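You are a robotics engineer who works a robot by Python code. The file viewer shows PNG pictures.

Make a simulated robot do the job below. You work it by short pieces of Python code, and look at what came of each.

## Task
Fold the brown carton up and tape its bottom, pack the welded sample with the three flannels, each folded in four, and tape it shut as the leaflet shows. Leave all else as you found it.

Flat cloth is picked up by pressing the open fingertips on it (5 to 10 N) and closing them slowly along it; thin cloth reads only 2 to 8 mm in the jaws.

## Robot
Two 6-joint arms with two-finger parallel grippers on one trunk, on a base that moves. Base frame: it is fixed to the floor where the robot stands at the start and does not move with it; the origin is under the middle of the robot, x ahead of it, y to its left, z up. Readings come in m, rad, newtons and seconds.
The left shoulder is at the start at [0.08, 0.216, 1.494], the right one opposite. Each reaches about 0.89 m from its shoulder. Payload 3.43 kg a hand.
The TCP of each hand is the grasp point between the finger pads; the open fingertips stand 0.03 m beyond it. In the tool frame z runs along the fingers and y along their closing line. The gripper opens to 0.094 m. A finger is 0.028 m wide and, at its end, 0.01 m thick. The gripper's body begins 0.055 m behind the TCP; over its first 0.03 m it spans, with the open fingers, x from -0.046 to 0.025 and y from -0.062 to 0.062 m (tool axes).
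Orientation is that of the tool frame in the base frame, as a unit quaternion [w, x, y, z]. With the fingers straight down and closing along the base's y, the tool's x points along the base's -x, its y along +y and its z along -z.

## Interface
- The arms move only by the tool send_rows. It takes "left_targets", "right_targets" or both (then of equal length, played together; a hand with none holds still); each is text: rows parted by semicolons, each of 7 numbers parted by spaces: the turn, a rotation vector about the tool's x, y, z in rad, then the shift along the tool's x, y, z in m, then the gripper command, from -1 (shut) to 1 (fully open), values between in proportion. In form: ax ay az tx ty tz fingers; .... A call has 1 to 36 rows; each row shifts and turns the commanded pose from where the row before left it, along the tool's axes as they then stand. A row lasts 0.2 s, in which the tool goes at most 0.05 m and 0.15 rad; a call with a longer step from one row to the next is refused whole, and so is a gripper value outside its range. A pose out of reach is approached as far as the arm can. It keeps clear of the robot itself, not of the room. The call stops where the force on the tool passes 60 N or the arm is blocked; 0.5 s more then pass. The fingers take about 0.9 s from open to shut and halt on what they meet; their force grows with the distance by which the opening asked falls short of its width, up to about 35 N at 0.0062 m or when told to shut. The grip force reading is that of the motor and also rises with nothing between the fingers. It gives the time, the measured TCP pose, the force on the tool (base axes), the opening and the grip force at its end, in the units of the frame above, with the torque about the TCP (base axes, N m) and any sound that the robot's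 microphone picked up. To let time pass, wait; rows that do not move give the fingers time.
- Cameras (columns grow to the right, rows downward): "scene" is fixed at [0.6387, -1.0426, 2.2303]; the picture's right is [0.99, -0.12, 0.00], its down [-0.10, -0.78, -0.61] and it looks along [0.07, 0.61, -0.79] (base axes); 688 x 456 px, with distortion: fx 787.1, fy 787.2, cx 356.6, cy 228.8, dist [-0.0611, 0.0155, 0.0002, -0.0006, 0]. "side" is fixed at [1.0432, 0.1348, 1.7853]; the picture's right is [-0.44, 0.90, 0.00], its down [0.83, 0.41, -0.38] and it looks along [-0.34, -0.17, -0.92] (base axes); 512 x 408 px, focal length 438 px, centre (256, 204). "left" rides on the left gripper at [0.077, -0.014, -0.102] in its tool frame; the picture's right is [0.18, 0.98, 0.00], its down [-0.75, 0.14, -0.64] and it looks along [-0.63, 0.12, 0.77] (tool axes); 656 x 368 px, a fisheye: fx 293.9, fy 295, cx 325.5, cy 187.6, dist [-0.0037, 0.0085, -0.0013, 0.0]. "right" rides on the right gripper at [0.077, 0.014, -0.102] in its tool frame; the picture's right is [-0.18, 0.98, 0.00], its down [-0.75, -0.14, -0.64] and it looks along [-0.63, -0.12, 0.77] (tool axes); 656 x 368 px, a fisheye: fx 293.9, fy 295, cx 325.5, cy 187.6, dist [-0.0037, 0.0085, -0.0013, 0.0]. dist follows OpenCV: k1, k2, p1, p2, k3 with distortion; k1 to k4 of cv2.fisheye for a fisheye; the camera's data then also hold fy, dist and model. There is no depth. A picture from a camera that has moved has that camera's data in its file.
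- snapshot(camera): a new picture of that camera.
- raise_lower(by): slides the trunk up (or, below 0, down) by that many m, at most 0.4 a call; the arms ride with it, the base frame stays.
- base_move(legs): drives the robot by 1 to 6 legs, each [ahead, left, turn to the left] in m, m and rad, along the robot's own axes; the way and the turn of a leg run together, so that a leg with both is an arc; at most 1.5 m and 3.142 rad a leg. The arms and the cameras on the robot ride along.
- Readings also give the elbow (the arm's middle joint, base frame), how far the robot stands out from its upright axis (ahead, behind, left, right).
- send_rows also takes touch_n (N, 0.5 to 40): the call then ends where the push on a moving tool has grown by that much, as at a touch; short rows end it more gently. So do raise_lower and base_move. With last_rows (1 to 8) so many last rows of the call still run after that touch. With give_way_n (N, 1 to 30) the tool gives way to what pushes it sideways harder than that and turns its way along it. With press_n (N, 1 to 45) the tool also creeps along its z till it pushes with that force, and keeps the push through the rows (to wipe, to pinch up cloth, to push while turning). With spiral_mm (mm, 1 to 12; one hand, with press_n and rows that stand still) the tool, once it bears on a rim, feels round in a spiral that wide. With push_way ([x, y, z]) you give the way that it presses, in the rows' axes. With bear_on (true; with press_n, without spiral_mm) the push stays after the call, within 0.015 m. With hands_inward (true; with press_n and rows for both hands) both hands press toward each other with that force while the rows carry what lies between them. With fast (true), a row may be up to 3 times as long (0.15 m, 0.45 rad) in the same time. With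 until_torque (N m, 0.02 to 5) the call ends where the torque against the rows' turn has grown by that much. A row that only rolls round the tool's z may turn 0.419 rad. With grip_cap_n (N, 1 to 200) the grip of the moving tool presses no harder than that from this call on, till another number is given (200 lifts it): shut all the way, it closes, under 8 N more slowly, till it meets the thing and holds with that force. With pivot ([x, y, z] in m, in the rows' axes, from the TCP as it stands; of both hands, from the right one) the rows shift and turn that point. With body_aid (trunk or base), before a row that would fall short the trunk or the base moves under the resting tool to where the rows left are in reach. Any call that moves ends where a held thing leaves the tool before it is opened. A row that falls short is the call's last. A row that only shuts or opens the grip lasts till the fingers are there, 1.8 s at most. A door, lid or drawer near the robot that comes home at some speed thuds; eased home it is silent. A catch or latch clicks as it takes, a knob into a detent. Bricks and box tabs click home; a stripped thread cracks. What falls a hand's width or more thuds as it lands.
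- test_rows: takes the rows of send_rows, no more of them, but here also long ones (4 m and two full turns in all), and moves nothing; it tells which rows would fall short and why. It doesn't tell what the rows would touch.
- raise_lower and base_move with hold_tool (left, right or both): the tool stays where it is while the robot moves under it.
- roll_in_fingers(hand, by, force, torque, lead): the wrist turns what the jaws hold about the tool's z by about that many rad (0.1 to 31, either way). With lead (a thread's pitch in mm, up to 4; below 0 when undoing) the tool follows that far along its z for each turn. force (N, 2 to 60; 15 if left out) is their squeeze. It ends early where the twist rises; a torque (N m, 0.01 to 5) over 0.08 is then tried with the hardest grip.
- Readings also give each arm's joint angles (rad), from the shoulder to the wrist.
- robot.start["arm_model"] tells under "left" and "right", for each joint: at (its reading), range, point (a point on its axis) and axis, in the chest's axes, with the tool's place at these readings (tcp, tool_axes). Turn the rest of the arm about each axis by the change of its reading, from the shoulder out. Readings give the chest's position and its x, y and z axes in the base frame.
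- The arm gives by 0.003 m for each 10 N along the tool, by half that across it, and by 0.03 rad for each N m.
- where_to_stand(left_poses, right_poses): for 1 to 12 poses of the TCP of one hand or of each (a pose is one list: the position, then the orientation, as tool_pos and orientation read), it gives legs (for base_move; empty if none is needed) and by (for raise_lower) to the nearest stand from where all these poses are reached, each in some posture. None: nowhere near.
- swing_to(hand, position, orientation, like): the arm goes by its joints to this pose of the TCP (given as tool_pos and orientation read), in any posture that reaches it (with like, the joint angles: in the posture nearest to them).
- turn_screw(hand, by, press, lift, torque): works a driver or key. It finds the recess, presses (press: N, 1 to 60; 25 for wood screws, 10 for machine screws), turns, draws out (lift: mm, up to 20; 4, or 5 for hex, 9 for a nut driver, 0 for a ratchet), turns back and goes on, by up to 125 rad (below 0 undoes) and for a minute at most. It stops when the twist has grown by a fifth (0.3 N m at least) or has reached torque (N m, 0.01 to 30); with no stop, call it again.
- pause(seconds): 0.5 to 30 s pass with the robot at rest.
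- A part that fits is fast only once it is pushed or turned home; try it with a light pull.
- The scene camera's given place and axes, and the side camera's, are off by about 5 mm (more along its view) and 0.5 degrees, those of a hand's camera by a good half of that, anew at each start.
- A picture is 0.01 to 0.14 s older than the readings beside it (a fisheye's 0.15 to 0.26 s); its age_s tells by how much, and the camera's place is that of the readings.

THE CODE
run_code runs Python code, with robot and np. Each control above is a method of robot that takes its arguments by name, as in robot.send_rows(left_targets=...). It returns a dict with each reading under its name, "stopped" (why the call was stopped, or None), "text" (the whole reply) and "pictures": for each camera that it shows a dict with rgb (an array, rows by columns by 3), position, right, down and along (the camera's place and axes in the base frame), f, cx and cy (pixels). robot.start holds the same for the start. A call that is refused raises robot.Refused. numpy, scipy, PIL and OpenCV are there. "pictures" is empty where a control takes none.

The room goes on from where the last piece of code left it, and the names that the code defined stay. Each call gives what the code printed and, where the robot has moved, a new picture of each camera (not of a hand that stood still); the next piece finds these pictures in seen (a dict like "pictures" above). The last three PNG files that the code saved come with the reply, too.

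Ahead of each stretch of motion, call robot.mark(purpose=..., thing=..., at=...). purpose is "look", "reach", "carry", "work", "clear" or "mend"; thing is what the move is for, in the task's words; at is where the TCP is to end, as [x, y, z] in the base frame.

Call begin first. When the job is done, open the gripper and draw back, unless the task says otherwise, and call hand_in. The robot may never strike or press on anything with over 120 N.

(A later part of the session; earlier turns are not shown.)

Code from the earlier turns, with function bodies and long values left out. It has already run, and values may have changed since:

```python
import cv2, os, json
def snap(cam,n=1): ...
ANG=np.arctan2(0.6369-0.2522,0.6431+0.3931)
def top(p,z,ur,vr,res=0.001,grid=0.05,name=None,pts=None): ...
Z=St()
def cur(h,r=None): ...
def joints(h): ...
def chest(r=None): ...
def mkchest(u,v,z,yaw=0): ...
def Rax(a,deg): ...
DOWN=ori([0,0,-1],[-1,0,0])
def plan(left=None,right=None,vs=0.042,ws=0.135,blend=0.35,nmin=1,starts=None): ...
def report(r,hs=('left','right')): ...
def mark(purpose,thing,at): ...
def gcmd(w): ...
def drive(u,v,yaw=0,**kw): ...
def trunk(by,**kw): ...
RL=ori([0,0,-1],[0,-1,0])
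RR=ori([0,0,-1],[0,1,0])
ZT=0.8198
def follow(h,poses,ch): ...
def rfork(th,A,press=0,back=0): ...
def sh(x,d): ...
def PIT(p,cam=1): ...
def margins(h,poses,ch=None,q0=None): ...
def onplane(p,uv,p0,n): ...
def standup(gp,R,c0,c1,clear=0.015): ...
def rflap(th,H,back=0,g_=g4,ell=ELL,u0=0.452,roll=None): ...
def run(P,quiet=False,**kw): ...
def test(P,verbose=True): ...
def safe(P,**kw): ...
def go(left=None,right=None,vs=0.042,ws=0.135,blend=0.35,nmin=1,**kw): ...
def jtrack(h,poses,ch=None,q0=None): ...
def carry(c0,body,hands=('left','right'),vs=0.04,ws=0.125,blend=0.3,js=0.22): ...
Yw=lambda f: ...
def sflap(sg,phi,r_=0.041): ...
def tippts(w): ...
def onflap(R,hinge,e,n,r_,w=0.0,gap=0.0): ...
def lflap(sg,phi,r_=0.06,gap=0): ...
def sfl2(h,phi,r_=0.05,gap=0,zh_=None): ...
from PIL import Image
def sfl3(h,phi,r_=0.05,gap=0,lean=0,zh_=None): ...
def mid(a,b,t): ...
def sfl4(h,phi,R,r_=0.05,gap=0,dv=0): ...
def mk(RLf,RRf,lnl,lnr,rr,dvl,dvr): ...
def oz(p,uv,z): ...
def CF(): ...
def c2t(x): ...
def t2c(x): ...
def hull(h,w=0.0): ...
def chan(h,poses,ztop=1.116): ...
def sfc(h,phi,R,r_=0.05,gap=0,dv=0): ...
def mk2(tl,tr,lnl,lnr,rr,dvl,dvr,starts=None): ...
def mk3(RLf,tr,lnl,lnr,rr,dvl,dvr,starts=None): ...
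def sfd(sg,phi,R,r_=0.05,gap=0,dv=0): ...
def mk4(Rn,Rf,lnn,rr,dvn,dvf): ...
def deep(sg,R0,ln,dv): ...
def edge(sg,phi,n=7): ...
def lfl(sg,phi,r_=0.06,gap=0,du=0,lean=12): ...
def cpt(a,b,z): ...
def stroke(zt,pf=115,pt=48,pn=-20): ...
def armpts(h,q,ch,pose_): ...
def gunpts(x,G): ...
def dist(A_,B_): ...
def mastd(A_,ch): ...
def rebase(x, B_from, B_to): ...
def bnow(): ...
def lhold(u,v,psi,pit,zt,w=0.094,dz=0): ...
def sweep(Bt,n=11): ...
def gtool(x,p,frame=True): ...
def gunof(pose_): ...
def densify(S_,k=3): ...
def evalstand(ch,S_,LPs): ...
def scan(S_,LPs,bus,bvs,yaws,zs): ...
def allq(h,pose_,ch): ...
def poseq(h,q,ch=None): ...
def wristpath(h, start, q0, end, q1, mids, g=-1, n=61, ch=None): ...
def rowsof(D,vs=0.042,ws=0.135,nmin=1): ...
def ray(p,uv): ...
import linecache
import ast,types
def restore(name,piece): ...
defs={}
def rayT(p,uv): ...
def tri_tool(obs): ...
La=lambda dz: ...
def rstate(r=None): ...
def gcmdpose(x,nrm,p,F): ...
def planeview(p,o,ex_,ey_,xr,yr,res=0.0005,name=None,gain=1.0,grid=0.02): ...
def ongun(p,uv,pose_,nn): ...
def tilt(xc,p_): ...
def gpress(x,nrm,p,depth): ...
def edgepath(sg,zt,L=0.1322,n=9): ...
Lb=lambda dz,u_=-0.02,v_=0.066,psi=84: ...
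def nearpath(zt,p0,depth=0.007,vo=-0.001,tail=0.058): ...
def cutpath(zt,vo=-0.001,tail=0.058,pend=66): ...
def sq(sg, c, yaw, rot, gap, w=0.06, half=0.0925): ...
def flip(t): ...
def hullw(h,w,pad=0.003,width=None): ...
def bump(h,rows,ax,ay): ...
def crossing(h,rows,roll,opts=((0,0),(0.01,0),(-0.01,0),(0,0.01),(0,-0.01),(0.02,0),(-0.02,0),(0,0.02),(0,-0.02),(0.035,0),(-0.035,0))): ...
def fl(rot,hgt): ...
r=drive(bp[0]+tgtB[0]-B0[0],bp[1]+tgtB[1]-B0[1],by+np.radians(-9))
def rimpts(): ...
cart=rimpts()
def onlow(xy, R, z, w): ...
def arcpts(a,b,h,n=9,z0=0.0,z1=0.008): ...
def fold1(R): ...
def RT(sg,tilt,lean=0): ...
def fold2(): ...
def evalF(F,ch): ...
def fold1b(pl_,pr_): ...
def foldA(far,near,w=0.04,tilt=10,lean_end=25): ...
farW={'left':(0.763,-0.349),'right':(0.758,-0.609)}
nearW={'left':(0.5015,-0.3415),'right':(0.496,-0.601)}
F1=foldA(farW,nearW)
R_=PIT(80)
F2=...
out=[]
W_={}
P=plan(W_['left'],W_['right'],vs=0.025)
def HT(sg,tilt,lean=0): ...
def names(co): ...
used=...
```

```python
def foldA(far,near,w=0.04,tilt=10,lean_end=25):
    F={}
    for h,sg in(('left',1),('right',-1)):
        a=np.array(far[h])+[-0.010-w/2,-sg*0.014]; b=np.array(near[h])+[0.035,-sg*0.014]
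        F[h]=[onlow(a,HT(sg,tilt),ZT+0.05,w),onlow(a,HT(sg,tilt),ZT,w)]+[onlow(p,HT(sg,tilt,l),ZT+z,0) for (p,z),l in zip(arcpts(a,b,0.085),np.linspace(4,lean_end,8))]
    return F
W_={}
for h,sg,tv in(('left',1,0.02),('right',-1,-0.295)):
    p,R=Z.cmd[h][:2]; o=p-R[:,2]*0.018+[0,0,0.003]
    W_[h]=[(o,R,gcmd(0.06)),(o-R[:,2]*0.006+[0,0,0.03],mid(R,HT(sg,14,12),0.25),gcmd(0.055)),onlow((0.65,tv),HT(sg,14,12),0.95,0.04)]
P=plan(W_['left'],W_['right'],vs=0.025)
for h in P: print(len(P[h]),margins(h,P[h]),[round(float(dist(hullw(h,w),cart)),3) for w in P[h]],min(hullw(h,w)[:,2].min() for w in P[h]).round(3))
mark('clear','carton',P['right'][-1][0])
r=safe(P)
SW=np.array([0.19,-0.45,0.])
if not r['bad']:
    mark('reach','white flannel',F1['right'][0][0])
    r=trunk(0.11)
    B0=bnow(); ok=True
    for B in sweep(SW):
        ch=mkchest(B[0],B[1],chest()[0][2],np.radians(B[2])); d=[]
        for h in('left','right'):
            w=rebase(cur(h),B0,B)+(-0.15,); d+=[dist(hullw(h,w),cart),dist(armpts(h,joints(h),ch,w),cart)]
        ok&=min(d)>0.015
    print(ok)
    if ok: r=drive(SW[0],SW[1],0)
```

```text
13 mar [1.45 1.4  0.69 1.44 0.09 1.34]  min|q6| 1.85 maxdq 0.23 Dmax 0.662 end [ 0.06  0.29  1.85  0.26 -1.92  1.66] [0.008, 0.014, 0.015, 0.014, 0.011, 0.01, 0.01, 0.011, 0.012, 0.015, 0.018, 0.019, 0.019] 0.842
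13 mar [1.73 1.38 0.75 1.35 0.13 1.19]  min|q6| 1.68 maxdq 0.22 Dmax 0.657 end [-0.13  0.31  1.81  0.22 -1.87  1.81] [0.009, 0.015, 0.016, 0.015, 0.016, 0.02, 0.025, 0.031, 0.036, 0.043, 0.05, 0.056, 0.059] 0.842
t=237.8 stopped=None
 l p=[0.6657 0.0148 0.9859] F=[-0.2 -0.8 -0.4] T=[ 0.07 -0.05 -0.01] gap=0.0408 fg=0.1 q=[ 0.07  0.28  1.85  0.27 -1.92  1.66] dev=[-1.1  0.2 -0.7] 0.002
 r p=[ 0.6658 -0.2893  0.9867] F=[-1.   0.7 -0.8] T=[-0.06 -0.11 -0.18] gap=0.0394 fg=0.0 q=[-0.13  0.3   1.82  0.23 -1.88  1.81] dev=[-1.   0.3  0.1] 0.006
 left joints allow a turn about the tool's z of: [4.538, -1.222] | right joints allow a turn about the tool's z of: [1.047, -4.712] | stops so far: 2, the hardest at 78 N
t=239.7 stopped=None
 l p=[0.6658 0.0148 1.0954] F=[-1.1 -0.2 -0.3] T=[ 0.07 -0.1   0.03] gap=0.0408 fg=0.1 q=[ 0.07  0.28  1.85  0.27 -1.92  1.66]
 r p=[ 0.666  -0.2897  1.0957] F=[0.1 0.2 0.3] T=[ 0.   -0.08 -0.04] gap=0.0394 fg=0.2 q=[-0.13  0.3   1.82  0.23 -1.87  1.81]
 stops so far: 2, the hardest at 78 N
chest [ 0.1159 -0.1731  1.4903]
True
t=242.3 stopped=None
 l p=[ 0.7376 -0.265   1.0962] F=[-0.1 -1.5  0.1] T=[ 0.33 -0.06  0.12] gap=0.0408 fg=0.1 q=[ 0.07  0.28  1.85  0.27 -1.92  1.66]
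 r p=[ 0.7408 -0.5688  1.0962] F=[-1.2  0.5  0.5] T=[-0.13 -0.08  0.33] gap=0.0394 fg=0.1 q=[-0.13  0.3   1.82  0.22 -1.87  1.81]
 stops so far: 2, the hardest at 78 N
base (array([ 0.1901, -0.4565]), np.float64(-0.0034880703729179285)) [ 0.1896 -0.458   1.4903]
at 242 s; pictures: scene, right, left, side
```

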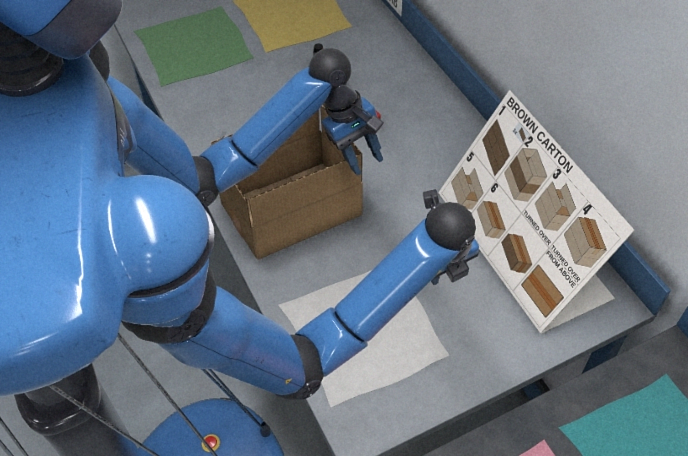

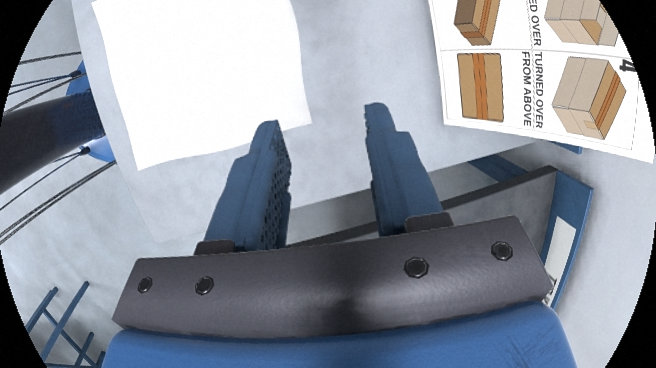

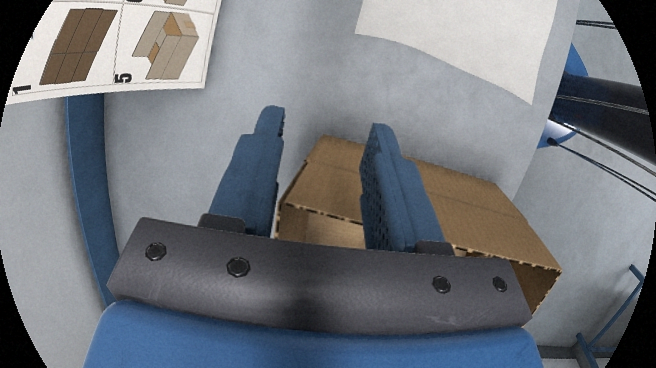

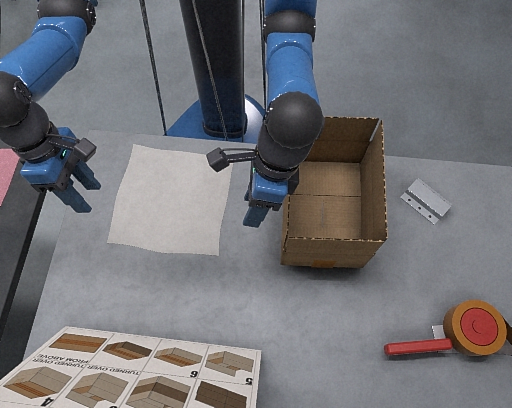

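```python
F1=foldA(farW,nearW)
W_={h:[sh(F1[h][0],[0,0,0.02]),sh(F1[h][1],[0,0,0.004])] for h in F1}
P=plan(W_['left'],W_['right'],vs=0.036)
for h in P: print(len(P[h]),margins(h,P[h]+F1[h][2:]),min(dist(armpts(h,q,chest(),w),cart) for q,w in zip(jtrack(h,P[h]+F1[h][2:]),P[h]+F1[h][2:])).round(3))
test({h:P[h]+F1[h][2:] for h in P})
mark('reach','white flannel',P['right'][-1][0])
r=safe(P)
def both(name='a.png',s=2,n=2,box=None):
    ims=[snap(c,n)['rgb'] for c in('left','right')]
    if box: ims=[i[box[1]:box[3],box[0]:box[2]] for i in ims]
    Image.fromarray(np.vstack([cv2.resize(i,None,fx=s,fy=s,interpolation=cv2.INTER_CUBIC) for i in ims])).save(name)
both()
```

```text
10 mar [1.39 0.75 0.65 2.6  0.11 0.88]  min|q6| 0.90 maxdq 0.31 Dmax 0.640 end [-0.47 -0.41  1.77 -0.07 -0.9   2.12] 0.051
10 mar [1.51 0.71 0.63 2.64 0.15 1.03]  min|q6| 0.88 maxdq 0.30 Dmax 0.633 end [-0.36 -0.44  1.79 -0.   -0.88  1.97] 0.281
TEST: every row is in reach
t=245.3 stopped=None
 l p=[ 0.7337 -0.3711  0.8554] F=[0.2 0.8 0.2] T=[-0.16 -0.    0.09] gap=0.0408 fg=0.1 q=[-0.2   0.39  0.93  0.18 -1.3   1.73] dev=[ 0.7  0.5 -0.4] 0.001
 r p=[ 0.7283 -0.5852  0.8558] F=[-0.3 -0.5  0.5] T=[ 0.08 -0.09 -0.07] gap=0.0394 fg=0.0 q=[-0.12  0.36  0.99  0.18 -1.33  1.64] dev=[0.3 1.2 0. ] 0.001
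 left joints allow a turn about the tool's z of: [4.712, -1.222] | right joints allow a turn about the tool's z of: [1.222, -4.538] | stops so far: 2, the hardest at 78 N
at 245 s; pictures: scene, right, left, side, a.png
```

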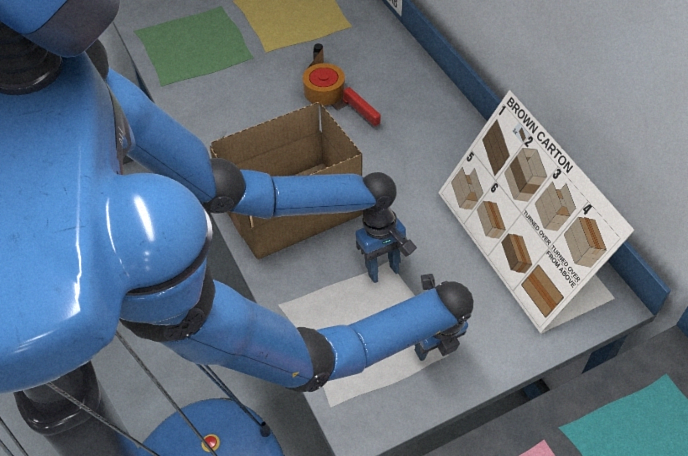

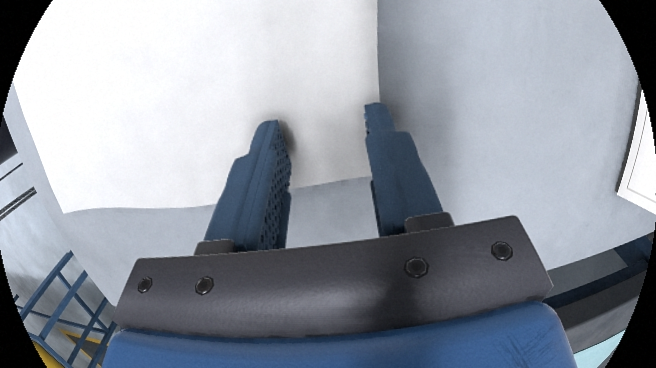

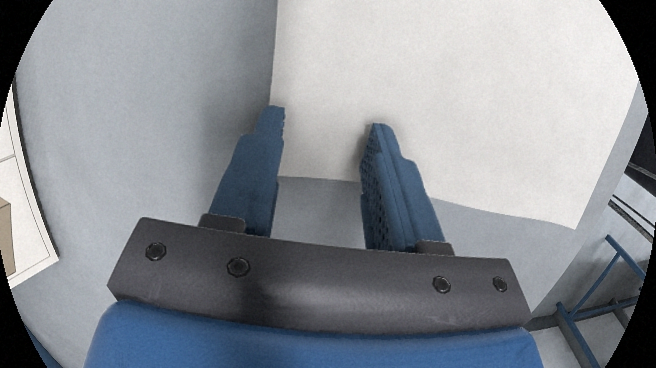

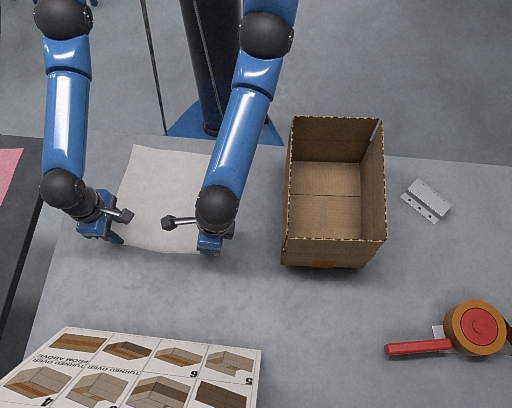

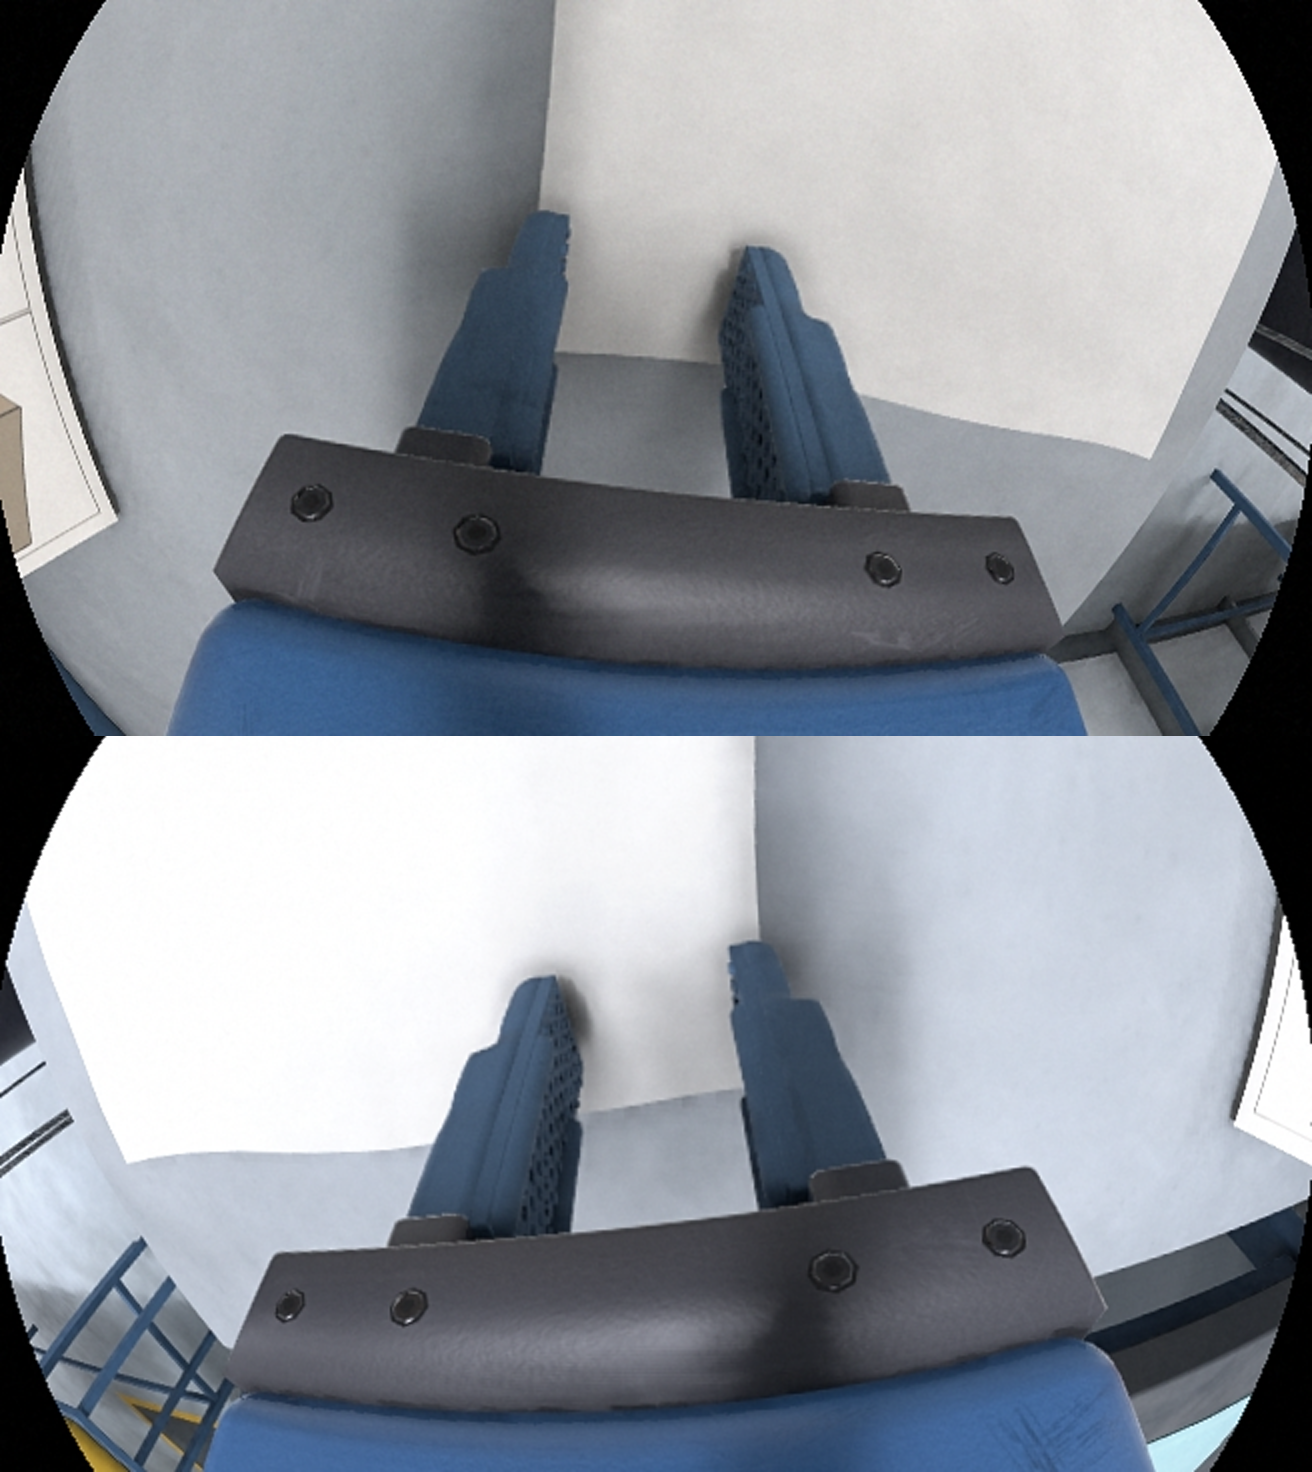

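```python
def pinch(hs,w0,F=7,step=0.005):
    ws=[w0]*3+list(np.arange(w0-step,0.009,-step)); gs=[gcmd(w) for w in ws]+[-1]
    t=';'.join('0 0 0 0 0 0 %.3f'%g_ for g_ in gs)
    r=robot.send_rows(**{h+'_targets':t for h in hs},press_n=F); Z.r=r; r['bad']=bool(r['stopped'])
    for h in hs: Z.g[h]=-1; Z.cmd.pop(h,None)
    report(r,hs); return r
mark('work','white flannel',cur('right')[0])
r=pinch(('left','right'),0.04)
both()
```

```text
t=254.7 stopped=None
 l p=[ 0.7343 -0.3722  0.8532] F=[-1.1 -1.6  6.3] T=[ 0.13 -0.12  0.27] gap=0.0026 fg=12.0 q=[-0.2   0.4   0.91  0.18 -1.28  1.72]
 r p=[ 0.7294 -0.5847  0.8534] F=[-2.3  0.1  6.8] T=[ 0.01  0.05 -0.06] gap=0.0022 fg=35.2 q=[-0.12  0.37  0.96  0.18 -1.32  1.64]
 left joints allow a turn about the tool's z of: [4.712, -1.222] | right joints allow a turn about the tool's z of: [1.222, -4.538] | stops so far: 2, the hardest at 78 N
at 255 s; pictures: scene, right, left, side, a.png
```

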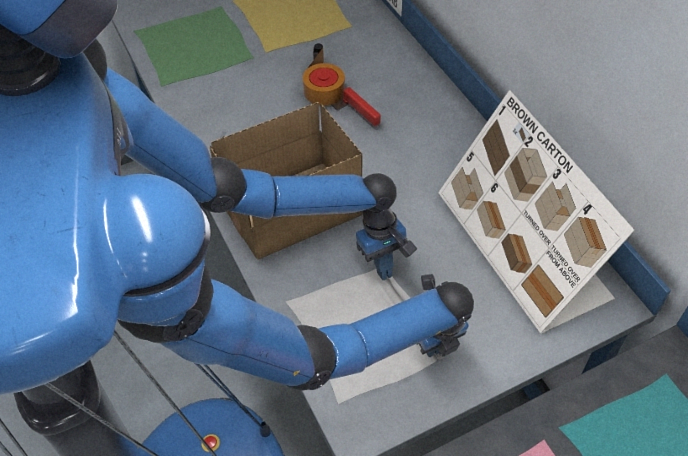

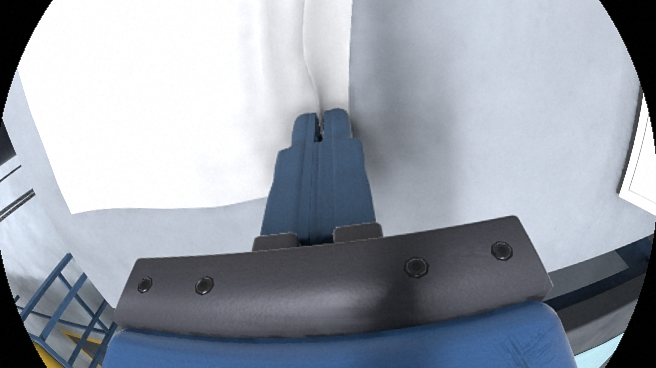

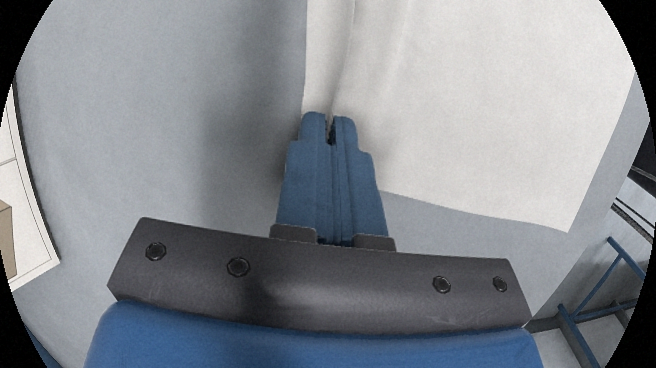

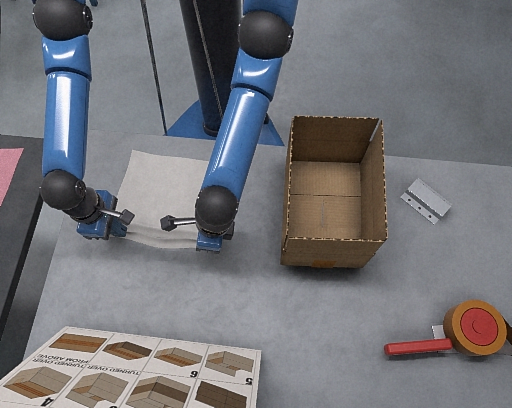

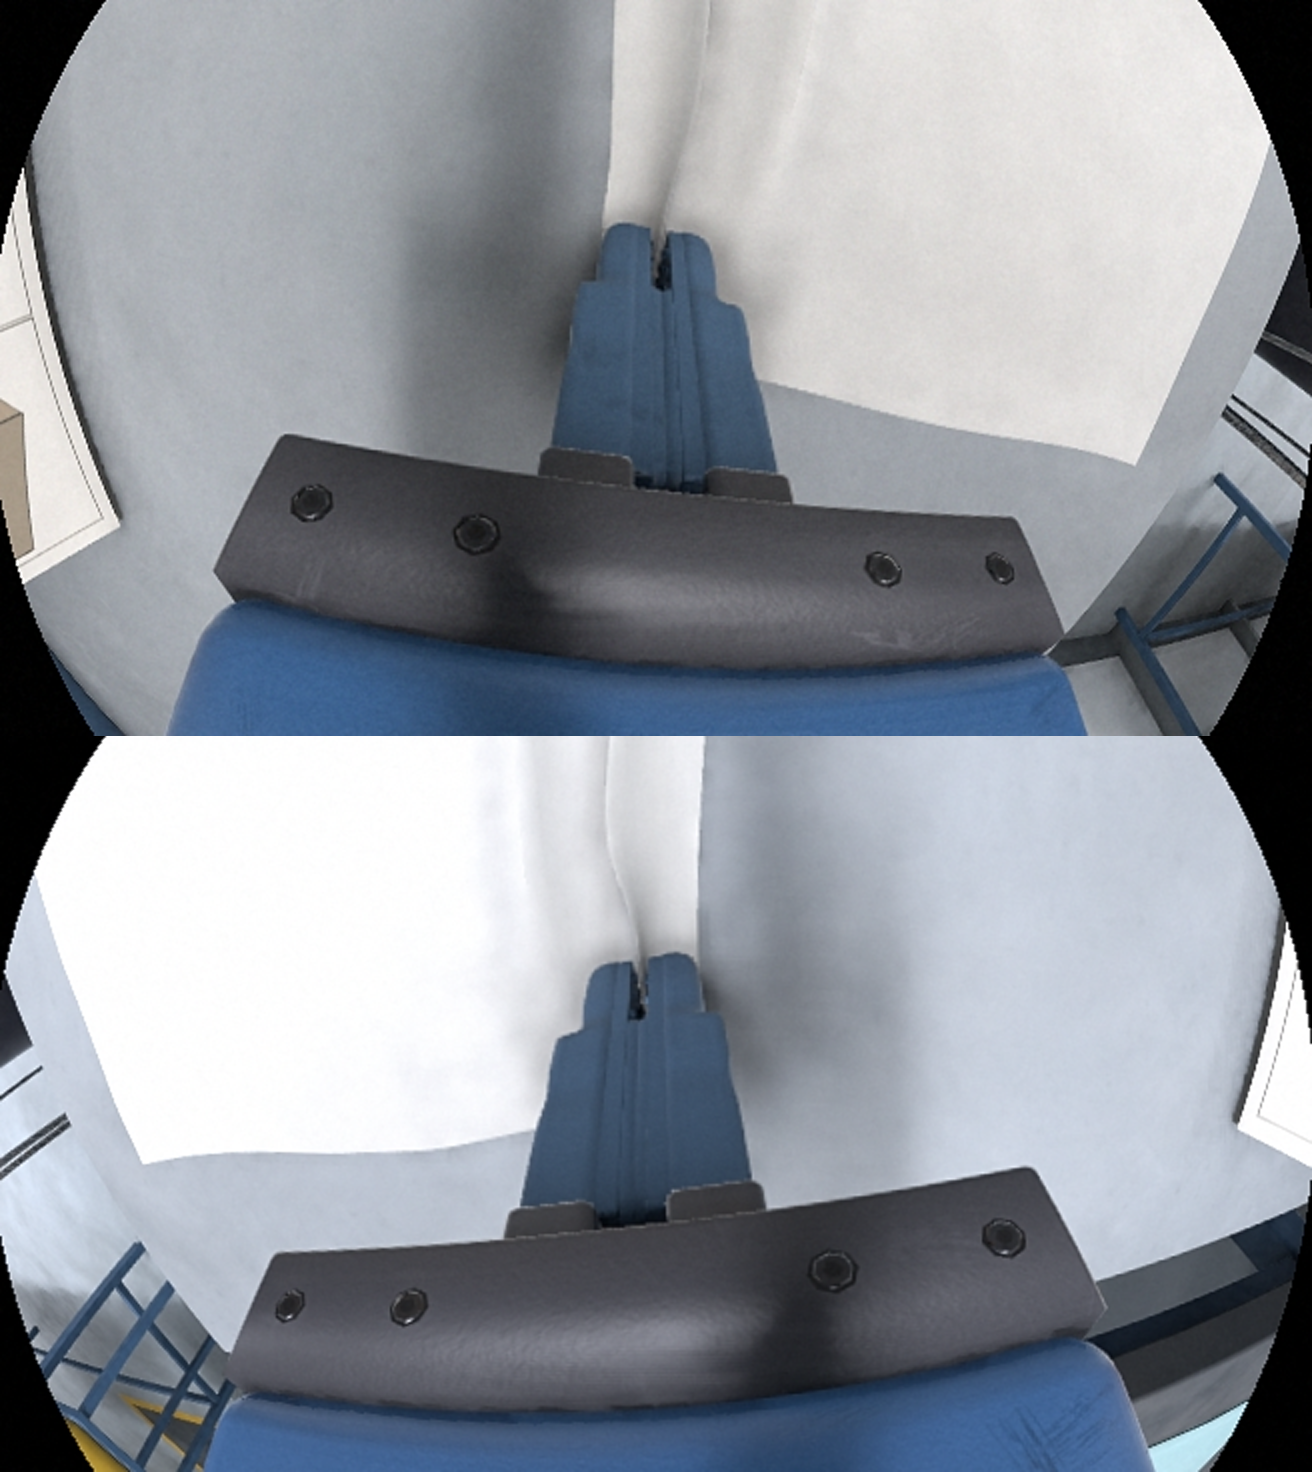

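```python
pl=snap('left',2); pr=snap('right',2)
nl=oz(pl,(568,232),0.822); nr=oz(pr,(71.5,213.5),0.822); print(nl,nr)
def lowpt(h,w=0.0):
    p,R=cur(h); X=p+tippts(w)@R.T; return X[X[:,2]<X[:,2].min()+0.0015].mean(0)
def foldpath(near,tilt=10,lean_end=25,root=0.032,hgt=0.082):
    F={}
    for h,sg in(('left',1),('right',-1)):
        a=lowpt(h)[:2]; b=np.array(near[h][:2])+[root,-sg*0.014]
        F[h]=[onlow(p,HT(sg,tilt,l),ZT+z,0) for (p,z),l in zip(arcpts(a,b,hgt,z0=0.003,z1=0.009),np.linspace(2,lean_end,8))]
    return F
F=foldpath({'left':nl,'right':nr}); P=plan(F['left'],F['right'],vs=0.018)
for h in P: print(len(P[h]),margins(h,P[h]))
mark('work','white flannel',P['right'][-1][0])
r=safe(P); both()
```

```text
[ 0.5151 -0.3418  0.822 ] [ 0.5113 -0.5999  0.822 ]
17 mar [1.41 0.78 0.68 2.68 0.51 0.91]  min|q6| 0.91 maxdq 0.13 Dmax 0.638 end [-0.45 -0.38  1.75 -0.06 -0.91  2.09]
17 mar [1.53 0.74 0.66 2.69 0.49 1.07]  min|q6| 0.90 maxdq 0.12 Dmax 0.631 end [-0.34 -0.41  1.78  0.01 -0.9   1.94]
t=258.6 stopped=None
 l p=[ 0.5393 -0.3644  0.8579] F=[-0.5 -1.6  0.6] T=[-0.02 -0.02  0.  ] gap=0.0026 fg=11.3 q=[-0.46 -0.38  1.75 -0.06 -0.92  2.09] dev=[-0.8  0.1 -2.2] 0.005
 r p=[ 0.5348 -0.5779  0.8561] F=[0.2 1.1 2.7] T=[0.17 0.16 0.22] gap=0.0022 fg=35.0 q=[-0.33 -0.41  1.77  0.02 -0.88  1.92] dev=[-1.5 -0.7 -4. ] 0.009
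 left joints allow a turn about the tool's z of: [5.061, -0.873] | right joints allow a turn about the tool's z of: [1.047, -4.887] | stops so far: 2, the hardest at 78 N
at 259 s; pictures: scene, right, left, side, a.png
```

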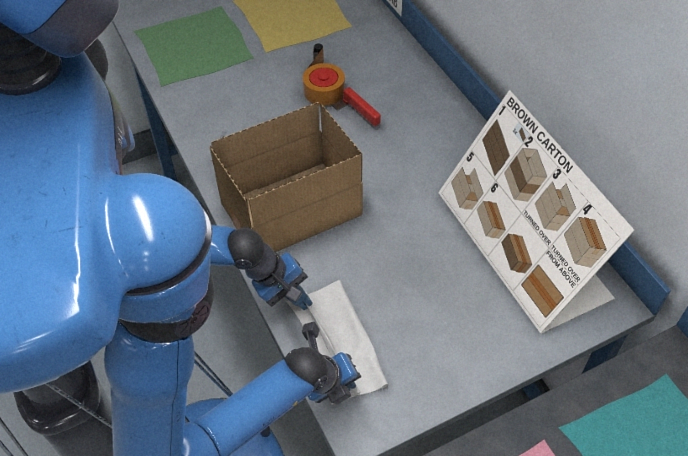

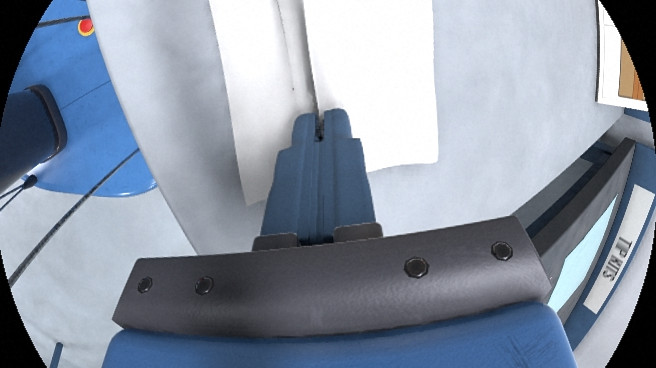

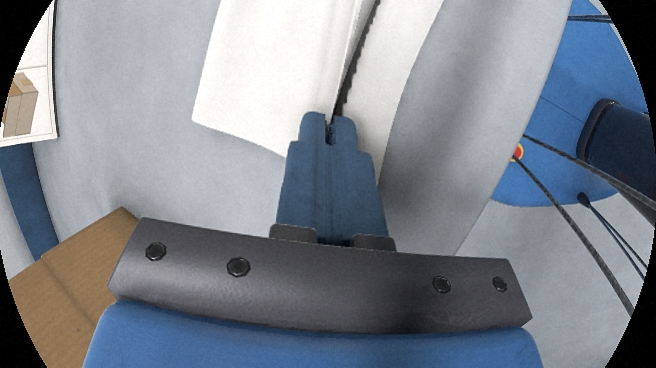

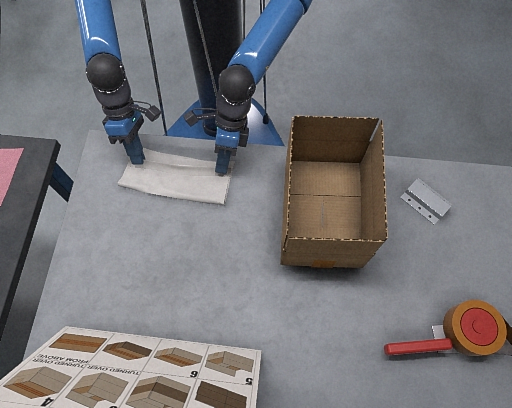

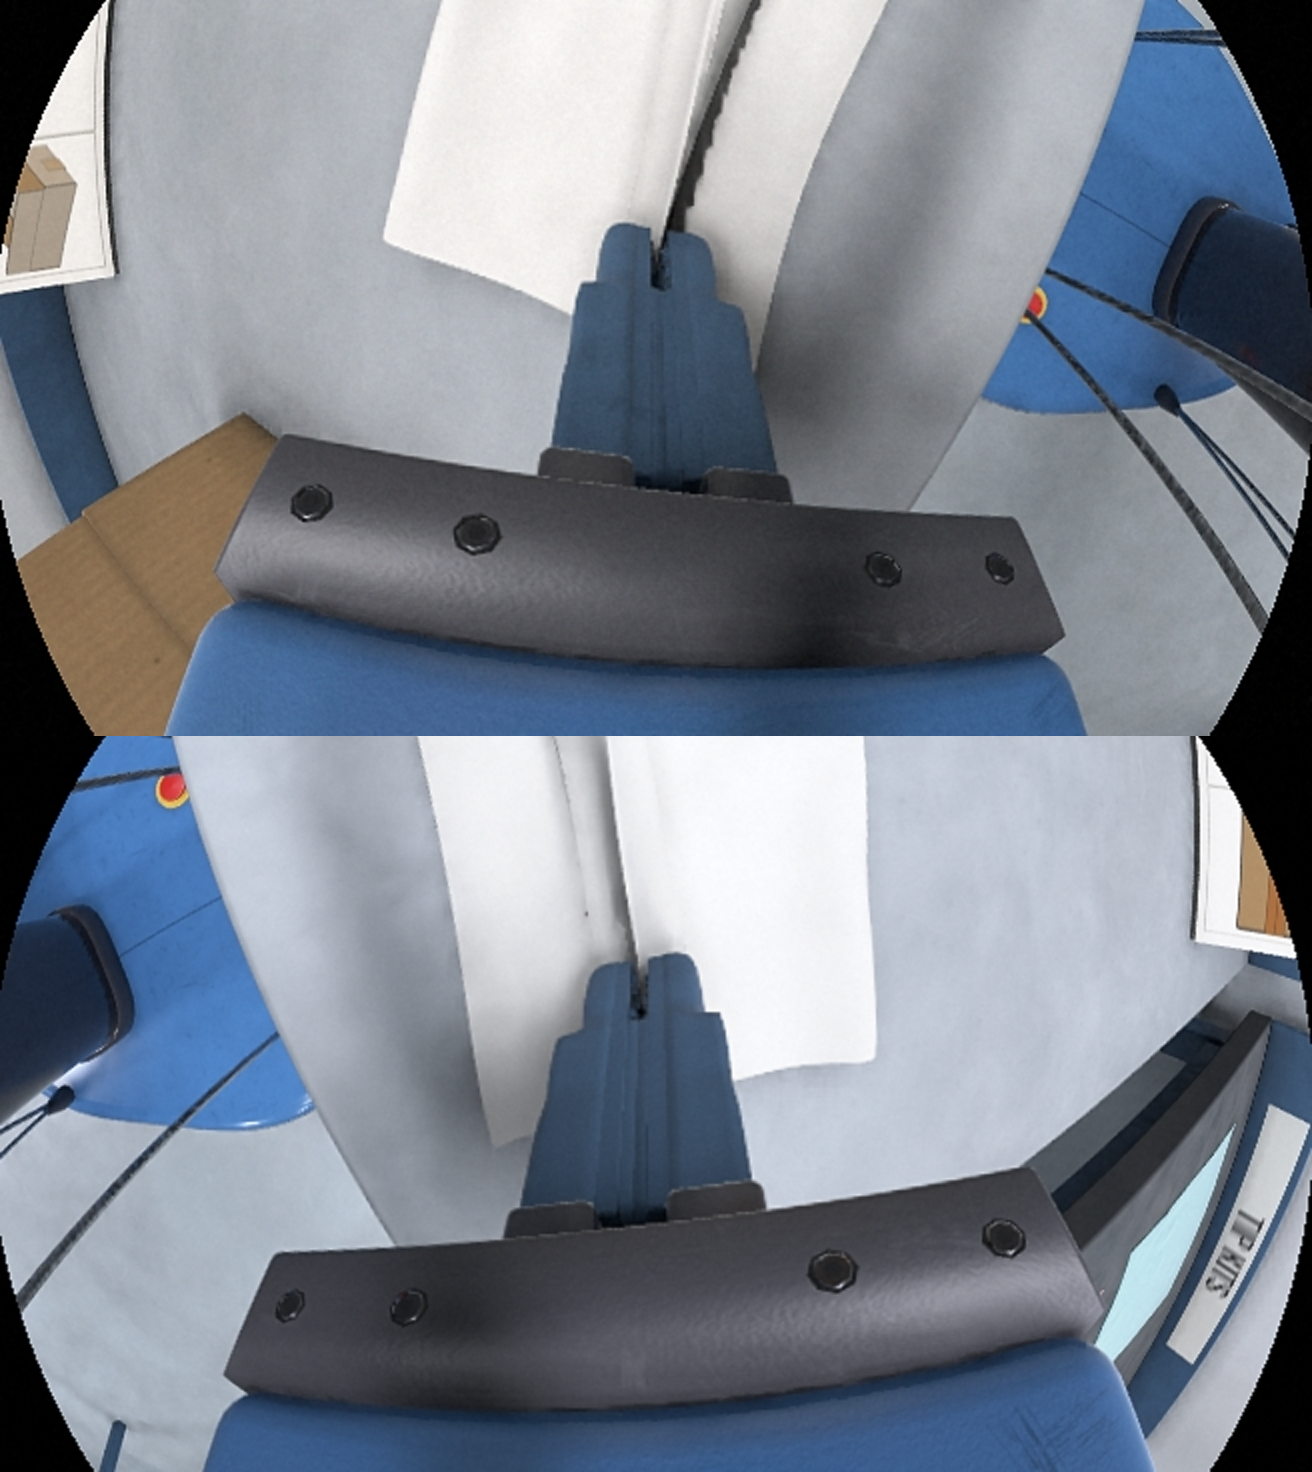

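```python
import inspect
names=[k for k in globals() if k.startswith('code') and k[4:].isdigit()]
print(names)
def src(name):
    import re
    for k in sorted(names,key=lambda s:-int(s[4:])):
        s=globals()[k]
        if isinstance(s,str):
            m=re.search(r'^def '+name+r'\(.*?(?=^\S)',s+'\nX',flags=re.S|re.M)
            if m: return k,m.group(0)
    return None
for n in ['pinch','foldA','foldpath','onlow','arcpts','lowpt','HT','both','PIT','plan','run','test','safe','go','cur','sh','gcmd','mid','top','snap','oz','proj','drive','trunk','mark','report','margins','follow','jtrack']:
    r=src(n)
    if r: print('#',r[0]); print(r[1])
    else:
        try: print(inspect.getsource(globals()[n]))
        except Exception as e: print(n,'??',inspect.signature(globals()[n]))
```

```text
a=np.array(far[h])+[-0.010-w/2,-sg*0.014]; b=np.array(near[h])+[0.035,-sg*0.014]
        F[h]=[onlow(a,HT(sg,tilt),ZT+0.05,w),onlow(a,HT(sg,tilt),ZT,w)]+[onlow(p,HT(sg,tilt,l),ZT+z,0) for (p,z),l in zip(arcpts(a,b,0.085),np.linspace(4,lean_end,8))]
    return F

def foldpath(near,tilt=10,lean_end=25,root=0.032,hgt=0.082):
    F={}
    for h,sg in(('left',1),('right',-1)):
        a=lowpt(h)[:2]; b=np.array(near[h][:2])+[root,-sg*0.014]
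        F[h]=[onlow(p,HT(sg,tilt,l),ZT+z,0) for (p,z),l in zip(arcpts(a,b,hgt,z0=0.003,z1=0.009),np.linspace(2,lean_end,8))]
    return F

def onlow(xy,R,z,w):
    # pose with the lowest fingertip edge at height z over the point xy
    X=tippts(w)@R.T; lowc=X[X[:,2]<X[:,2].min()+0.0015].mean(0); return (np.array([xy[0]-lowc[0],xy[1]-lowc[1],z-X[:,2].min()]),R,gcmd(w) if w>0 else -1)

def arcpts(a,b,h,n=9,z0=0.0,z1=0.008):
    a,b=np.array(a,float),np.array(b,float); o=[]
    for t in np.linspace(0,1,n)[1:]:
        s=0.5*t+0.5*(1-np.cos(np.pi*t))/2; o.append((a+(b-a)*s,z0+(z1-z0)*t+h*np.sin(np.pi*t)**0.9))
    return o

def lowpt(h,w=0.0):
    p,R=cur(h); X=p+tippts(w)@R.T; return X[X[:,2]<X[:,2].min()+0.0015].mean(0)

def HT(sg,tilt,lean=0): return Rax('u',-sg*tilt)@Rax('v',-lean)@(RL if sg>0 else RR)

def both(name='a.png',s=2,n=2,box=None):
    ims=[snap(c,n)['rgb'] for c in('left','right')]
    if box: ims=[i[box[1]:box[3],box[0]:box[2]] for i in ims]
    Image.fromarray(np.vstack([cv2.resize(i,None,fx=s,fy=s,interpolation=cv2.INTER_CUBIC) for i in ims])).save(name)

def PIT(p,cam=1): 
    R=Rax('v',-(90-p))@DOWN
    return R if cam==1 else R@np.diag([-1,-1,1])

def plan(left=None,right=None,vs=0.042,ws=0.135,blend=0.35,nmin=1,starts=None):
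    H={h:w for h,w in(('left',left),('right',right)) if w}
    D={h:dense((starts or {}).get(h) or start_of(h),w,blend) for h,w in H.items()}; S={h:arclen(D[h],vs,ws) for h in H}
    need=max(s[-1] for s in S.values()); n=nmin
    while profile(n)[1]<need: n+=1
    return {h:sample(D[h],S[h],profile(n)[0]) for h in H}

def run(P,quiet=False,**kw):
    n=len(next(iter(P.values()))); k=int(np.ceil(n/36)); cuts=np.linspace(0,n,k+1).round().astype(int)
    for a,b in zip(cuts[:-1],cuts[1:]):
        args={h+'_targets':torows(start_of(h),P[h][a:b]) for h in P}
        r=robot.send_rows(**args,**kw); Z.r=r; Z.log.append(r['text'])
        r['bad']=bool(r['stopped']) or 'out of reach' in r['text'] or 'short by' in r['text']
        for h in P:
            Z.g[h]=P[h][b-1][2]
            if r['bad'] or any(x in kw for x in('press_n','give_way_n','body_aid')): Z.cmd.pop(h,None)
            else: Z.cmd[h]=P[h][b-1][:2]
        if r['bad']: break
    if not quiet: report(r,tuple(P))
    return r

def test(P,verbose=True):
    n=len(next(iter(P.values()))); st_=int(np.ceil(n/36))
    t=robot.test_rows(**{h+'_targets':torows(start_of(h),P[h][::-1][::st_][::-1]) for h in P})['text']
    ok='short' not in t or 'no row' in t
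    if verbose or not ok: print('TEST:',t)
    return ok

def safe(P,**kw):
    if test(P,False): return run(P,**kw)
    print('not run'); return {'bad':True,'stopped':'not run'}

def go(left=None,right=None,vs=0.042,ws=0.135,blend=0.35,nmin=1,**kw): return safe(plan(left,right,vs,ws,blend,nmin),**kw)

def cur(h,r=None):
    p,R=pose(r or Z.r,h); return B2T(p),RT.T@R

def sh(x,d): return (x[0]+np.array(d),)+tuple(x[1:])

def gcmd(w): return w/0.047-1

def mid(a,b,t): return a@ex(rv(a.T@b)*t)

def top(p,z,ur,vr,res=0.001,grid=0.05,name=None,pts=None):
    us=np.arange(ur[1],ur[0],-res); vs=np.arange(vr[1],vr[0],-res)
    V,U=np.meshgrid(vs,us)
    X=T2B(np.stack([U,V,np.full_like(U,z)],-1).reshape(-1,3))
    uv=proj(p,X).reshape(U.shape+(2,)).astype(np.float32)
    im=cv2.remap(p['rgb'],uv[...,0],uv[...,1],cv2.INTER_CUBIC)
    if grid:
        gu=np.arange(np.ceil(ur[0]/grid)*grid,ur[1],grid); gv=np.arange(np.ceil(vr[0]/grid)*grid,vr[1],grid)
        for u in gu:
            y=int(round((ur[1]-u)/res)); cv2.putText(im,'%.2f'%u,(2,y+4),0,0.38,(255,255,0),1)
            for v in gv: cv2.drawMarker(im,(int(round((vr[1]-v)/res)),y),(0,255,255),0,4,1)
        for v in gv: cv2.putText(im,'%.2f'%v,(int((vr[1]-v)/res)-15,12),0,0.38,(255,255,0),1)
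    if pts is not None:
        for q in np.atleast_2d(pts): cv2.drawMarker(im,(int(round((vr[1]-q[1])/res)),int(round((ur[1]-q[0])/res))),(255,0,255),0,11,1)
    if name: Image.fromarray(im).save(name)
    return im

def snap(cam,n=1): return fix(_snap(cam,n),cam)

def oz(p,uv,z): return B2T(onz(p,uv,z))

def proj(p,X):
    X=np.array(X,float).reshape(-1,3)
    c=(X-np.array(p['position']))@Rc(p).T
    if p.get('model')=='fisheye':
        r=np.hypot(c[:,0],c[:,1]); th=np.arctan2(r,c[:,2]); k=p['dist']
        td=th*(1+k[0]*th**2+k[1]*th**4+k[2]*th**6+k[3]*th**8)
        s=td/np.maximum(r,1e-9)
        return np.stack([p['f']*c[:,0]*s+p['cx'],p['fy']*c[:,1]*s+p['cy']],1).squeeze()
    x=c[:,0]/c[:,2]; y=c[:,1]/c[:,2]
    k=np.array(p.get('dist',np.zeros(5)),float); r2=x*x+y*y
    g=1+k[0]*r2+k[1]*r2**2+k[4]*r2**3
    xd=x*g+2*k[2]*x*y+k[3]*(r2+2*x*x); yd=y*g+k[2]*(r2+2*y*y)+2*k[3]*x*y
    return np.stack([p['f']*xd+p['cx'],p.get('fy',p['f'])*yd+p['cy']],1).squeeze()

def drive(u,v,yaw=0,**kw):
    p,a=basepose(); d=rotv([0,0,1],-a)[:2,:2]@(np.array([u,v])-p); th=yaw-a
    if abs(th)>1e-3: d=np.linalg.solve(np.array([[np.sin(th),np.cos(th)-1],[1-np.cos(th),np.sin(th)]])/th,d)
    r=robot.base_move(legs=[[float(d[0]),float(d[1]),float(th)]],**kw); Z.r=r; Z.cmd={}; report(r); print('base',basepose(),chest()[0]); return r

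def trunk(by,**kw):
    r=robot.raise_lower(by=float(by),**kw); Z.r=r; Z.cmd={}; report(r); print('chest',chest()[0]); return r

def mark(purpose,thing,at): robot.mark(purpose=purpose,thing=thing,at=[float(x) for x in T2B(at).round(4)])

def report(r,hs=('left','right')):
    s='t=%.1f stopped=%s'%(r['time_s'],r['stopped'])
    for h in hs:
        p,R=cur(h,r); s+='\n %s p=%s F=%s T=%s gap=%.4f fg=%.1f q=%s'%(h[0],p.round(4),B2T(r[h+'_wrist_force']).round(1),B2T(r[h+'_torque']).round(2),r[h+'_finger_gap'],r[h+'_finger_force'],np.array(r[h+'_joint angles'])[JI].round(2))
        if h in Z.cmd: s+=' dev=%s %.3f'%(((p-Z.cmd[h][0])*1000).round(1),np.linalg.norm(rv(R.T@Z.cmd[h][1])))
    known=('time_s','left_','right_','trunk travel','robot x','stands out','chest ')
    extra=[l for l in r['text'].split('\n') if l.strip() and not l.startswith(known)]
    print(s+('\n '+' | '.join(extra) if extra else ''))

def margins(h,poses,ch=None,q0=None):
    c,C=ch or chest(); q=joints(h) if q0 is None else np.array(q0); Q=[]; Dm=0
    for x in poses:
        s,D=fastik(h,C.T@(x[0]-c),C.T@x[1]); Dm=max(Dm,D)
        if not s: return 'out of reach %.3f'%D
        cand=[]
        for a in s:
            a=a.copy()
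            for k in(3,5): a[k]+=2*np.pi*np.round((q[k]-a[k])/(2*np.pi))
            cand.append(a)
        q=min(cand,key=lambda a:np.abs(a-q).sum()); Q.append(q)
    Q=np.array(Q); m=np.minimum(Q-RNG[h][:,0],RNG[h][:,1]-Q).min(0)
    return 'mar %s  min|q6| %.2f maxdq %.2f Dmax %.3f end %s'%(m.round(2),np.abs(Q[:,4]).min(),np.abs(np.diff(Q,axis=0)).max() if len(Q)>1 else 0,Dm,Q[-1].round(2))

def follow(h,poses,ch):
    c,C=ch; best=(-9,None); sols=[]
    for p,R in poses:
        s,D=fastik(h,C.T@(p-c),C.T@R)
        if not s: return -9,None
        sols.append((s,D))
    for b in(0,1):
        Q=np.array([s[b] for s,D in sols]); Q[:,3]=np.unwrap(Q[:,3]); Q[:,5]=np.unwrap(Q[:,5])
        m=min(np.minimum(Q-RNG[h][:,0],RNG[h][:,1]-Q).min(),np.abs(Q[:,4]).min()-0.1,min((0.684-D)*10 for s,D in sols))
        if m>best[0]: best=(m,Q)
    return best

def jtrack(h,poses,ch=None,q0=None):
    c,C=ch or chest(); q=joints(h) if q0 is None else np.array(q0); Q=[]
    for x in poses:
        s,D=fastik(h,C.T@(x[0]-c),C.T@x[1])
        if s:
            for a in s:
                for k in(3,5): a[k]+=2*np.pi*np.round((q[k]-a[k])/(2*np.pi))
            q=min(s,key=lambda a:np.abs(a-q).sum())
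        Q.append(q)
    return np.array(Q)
at 259 s; pictures: none, as the robot has not moved
```

```python
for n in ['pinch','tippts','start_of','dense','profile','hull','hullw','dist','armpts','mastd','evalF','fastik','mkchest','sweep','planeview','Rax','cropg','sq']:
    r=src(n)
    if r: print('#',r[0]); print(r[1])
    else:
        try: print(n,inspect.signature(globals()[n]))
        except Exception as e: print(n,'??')
print(DOWN,RL,RR)
ps=snap('side',3); pc=snap('scene',3)
top(ps,ZT+0.004,(0.44,0.85),(-0.72,-0.2),0.0006,0.05,'a.png')
Image.fromarray(cv2.resize(pc['rgb'],None,fx=2,fy=2,interpolation=cv2.INTER_CUBIC)).save('b.png')
both('c.png',s=1.6)
```

```text
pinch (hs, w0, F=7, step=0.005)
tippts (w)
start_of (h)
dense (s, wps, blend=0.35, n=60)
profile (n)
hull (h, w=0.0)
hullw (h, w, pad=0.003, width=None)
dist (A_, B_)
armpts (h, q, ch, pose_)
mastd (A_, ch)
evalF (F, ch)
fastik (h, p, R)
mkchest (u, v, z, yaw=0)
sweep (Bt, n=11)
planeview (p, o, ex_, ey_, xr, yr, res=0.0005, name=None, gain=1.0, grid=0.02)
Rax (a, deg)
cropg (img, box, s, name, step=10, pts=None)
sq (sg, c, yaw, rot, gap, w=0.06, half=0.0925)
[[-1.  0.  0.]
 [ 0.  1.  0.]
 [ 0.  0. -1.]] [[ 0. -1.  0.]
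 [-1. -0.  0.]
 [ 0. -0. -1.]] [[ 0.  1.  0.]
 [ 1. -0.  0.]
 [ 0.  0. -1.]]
at 259 s; pictures: a.png, b.png, c.png
```

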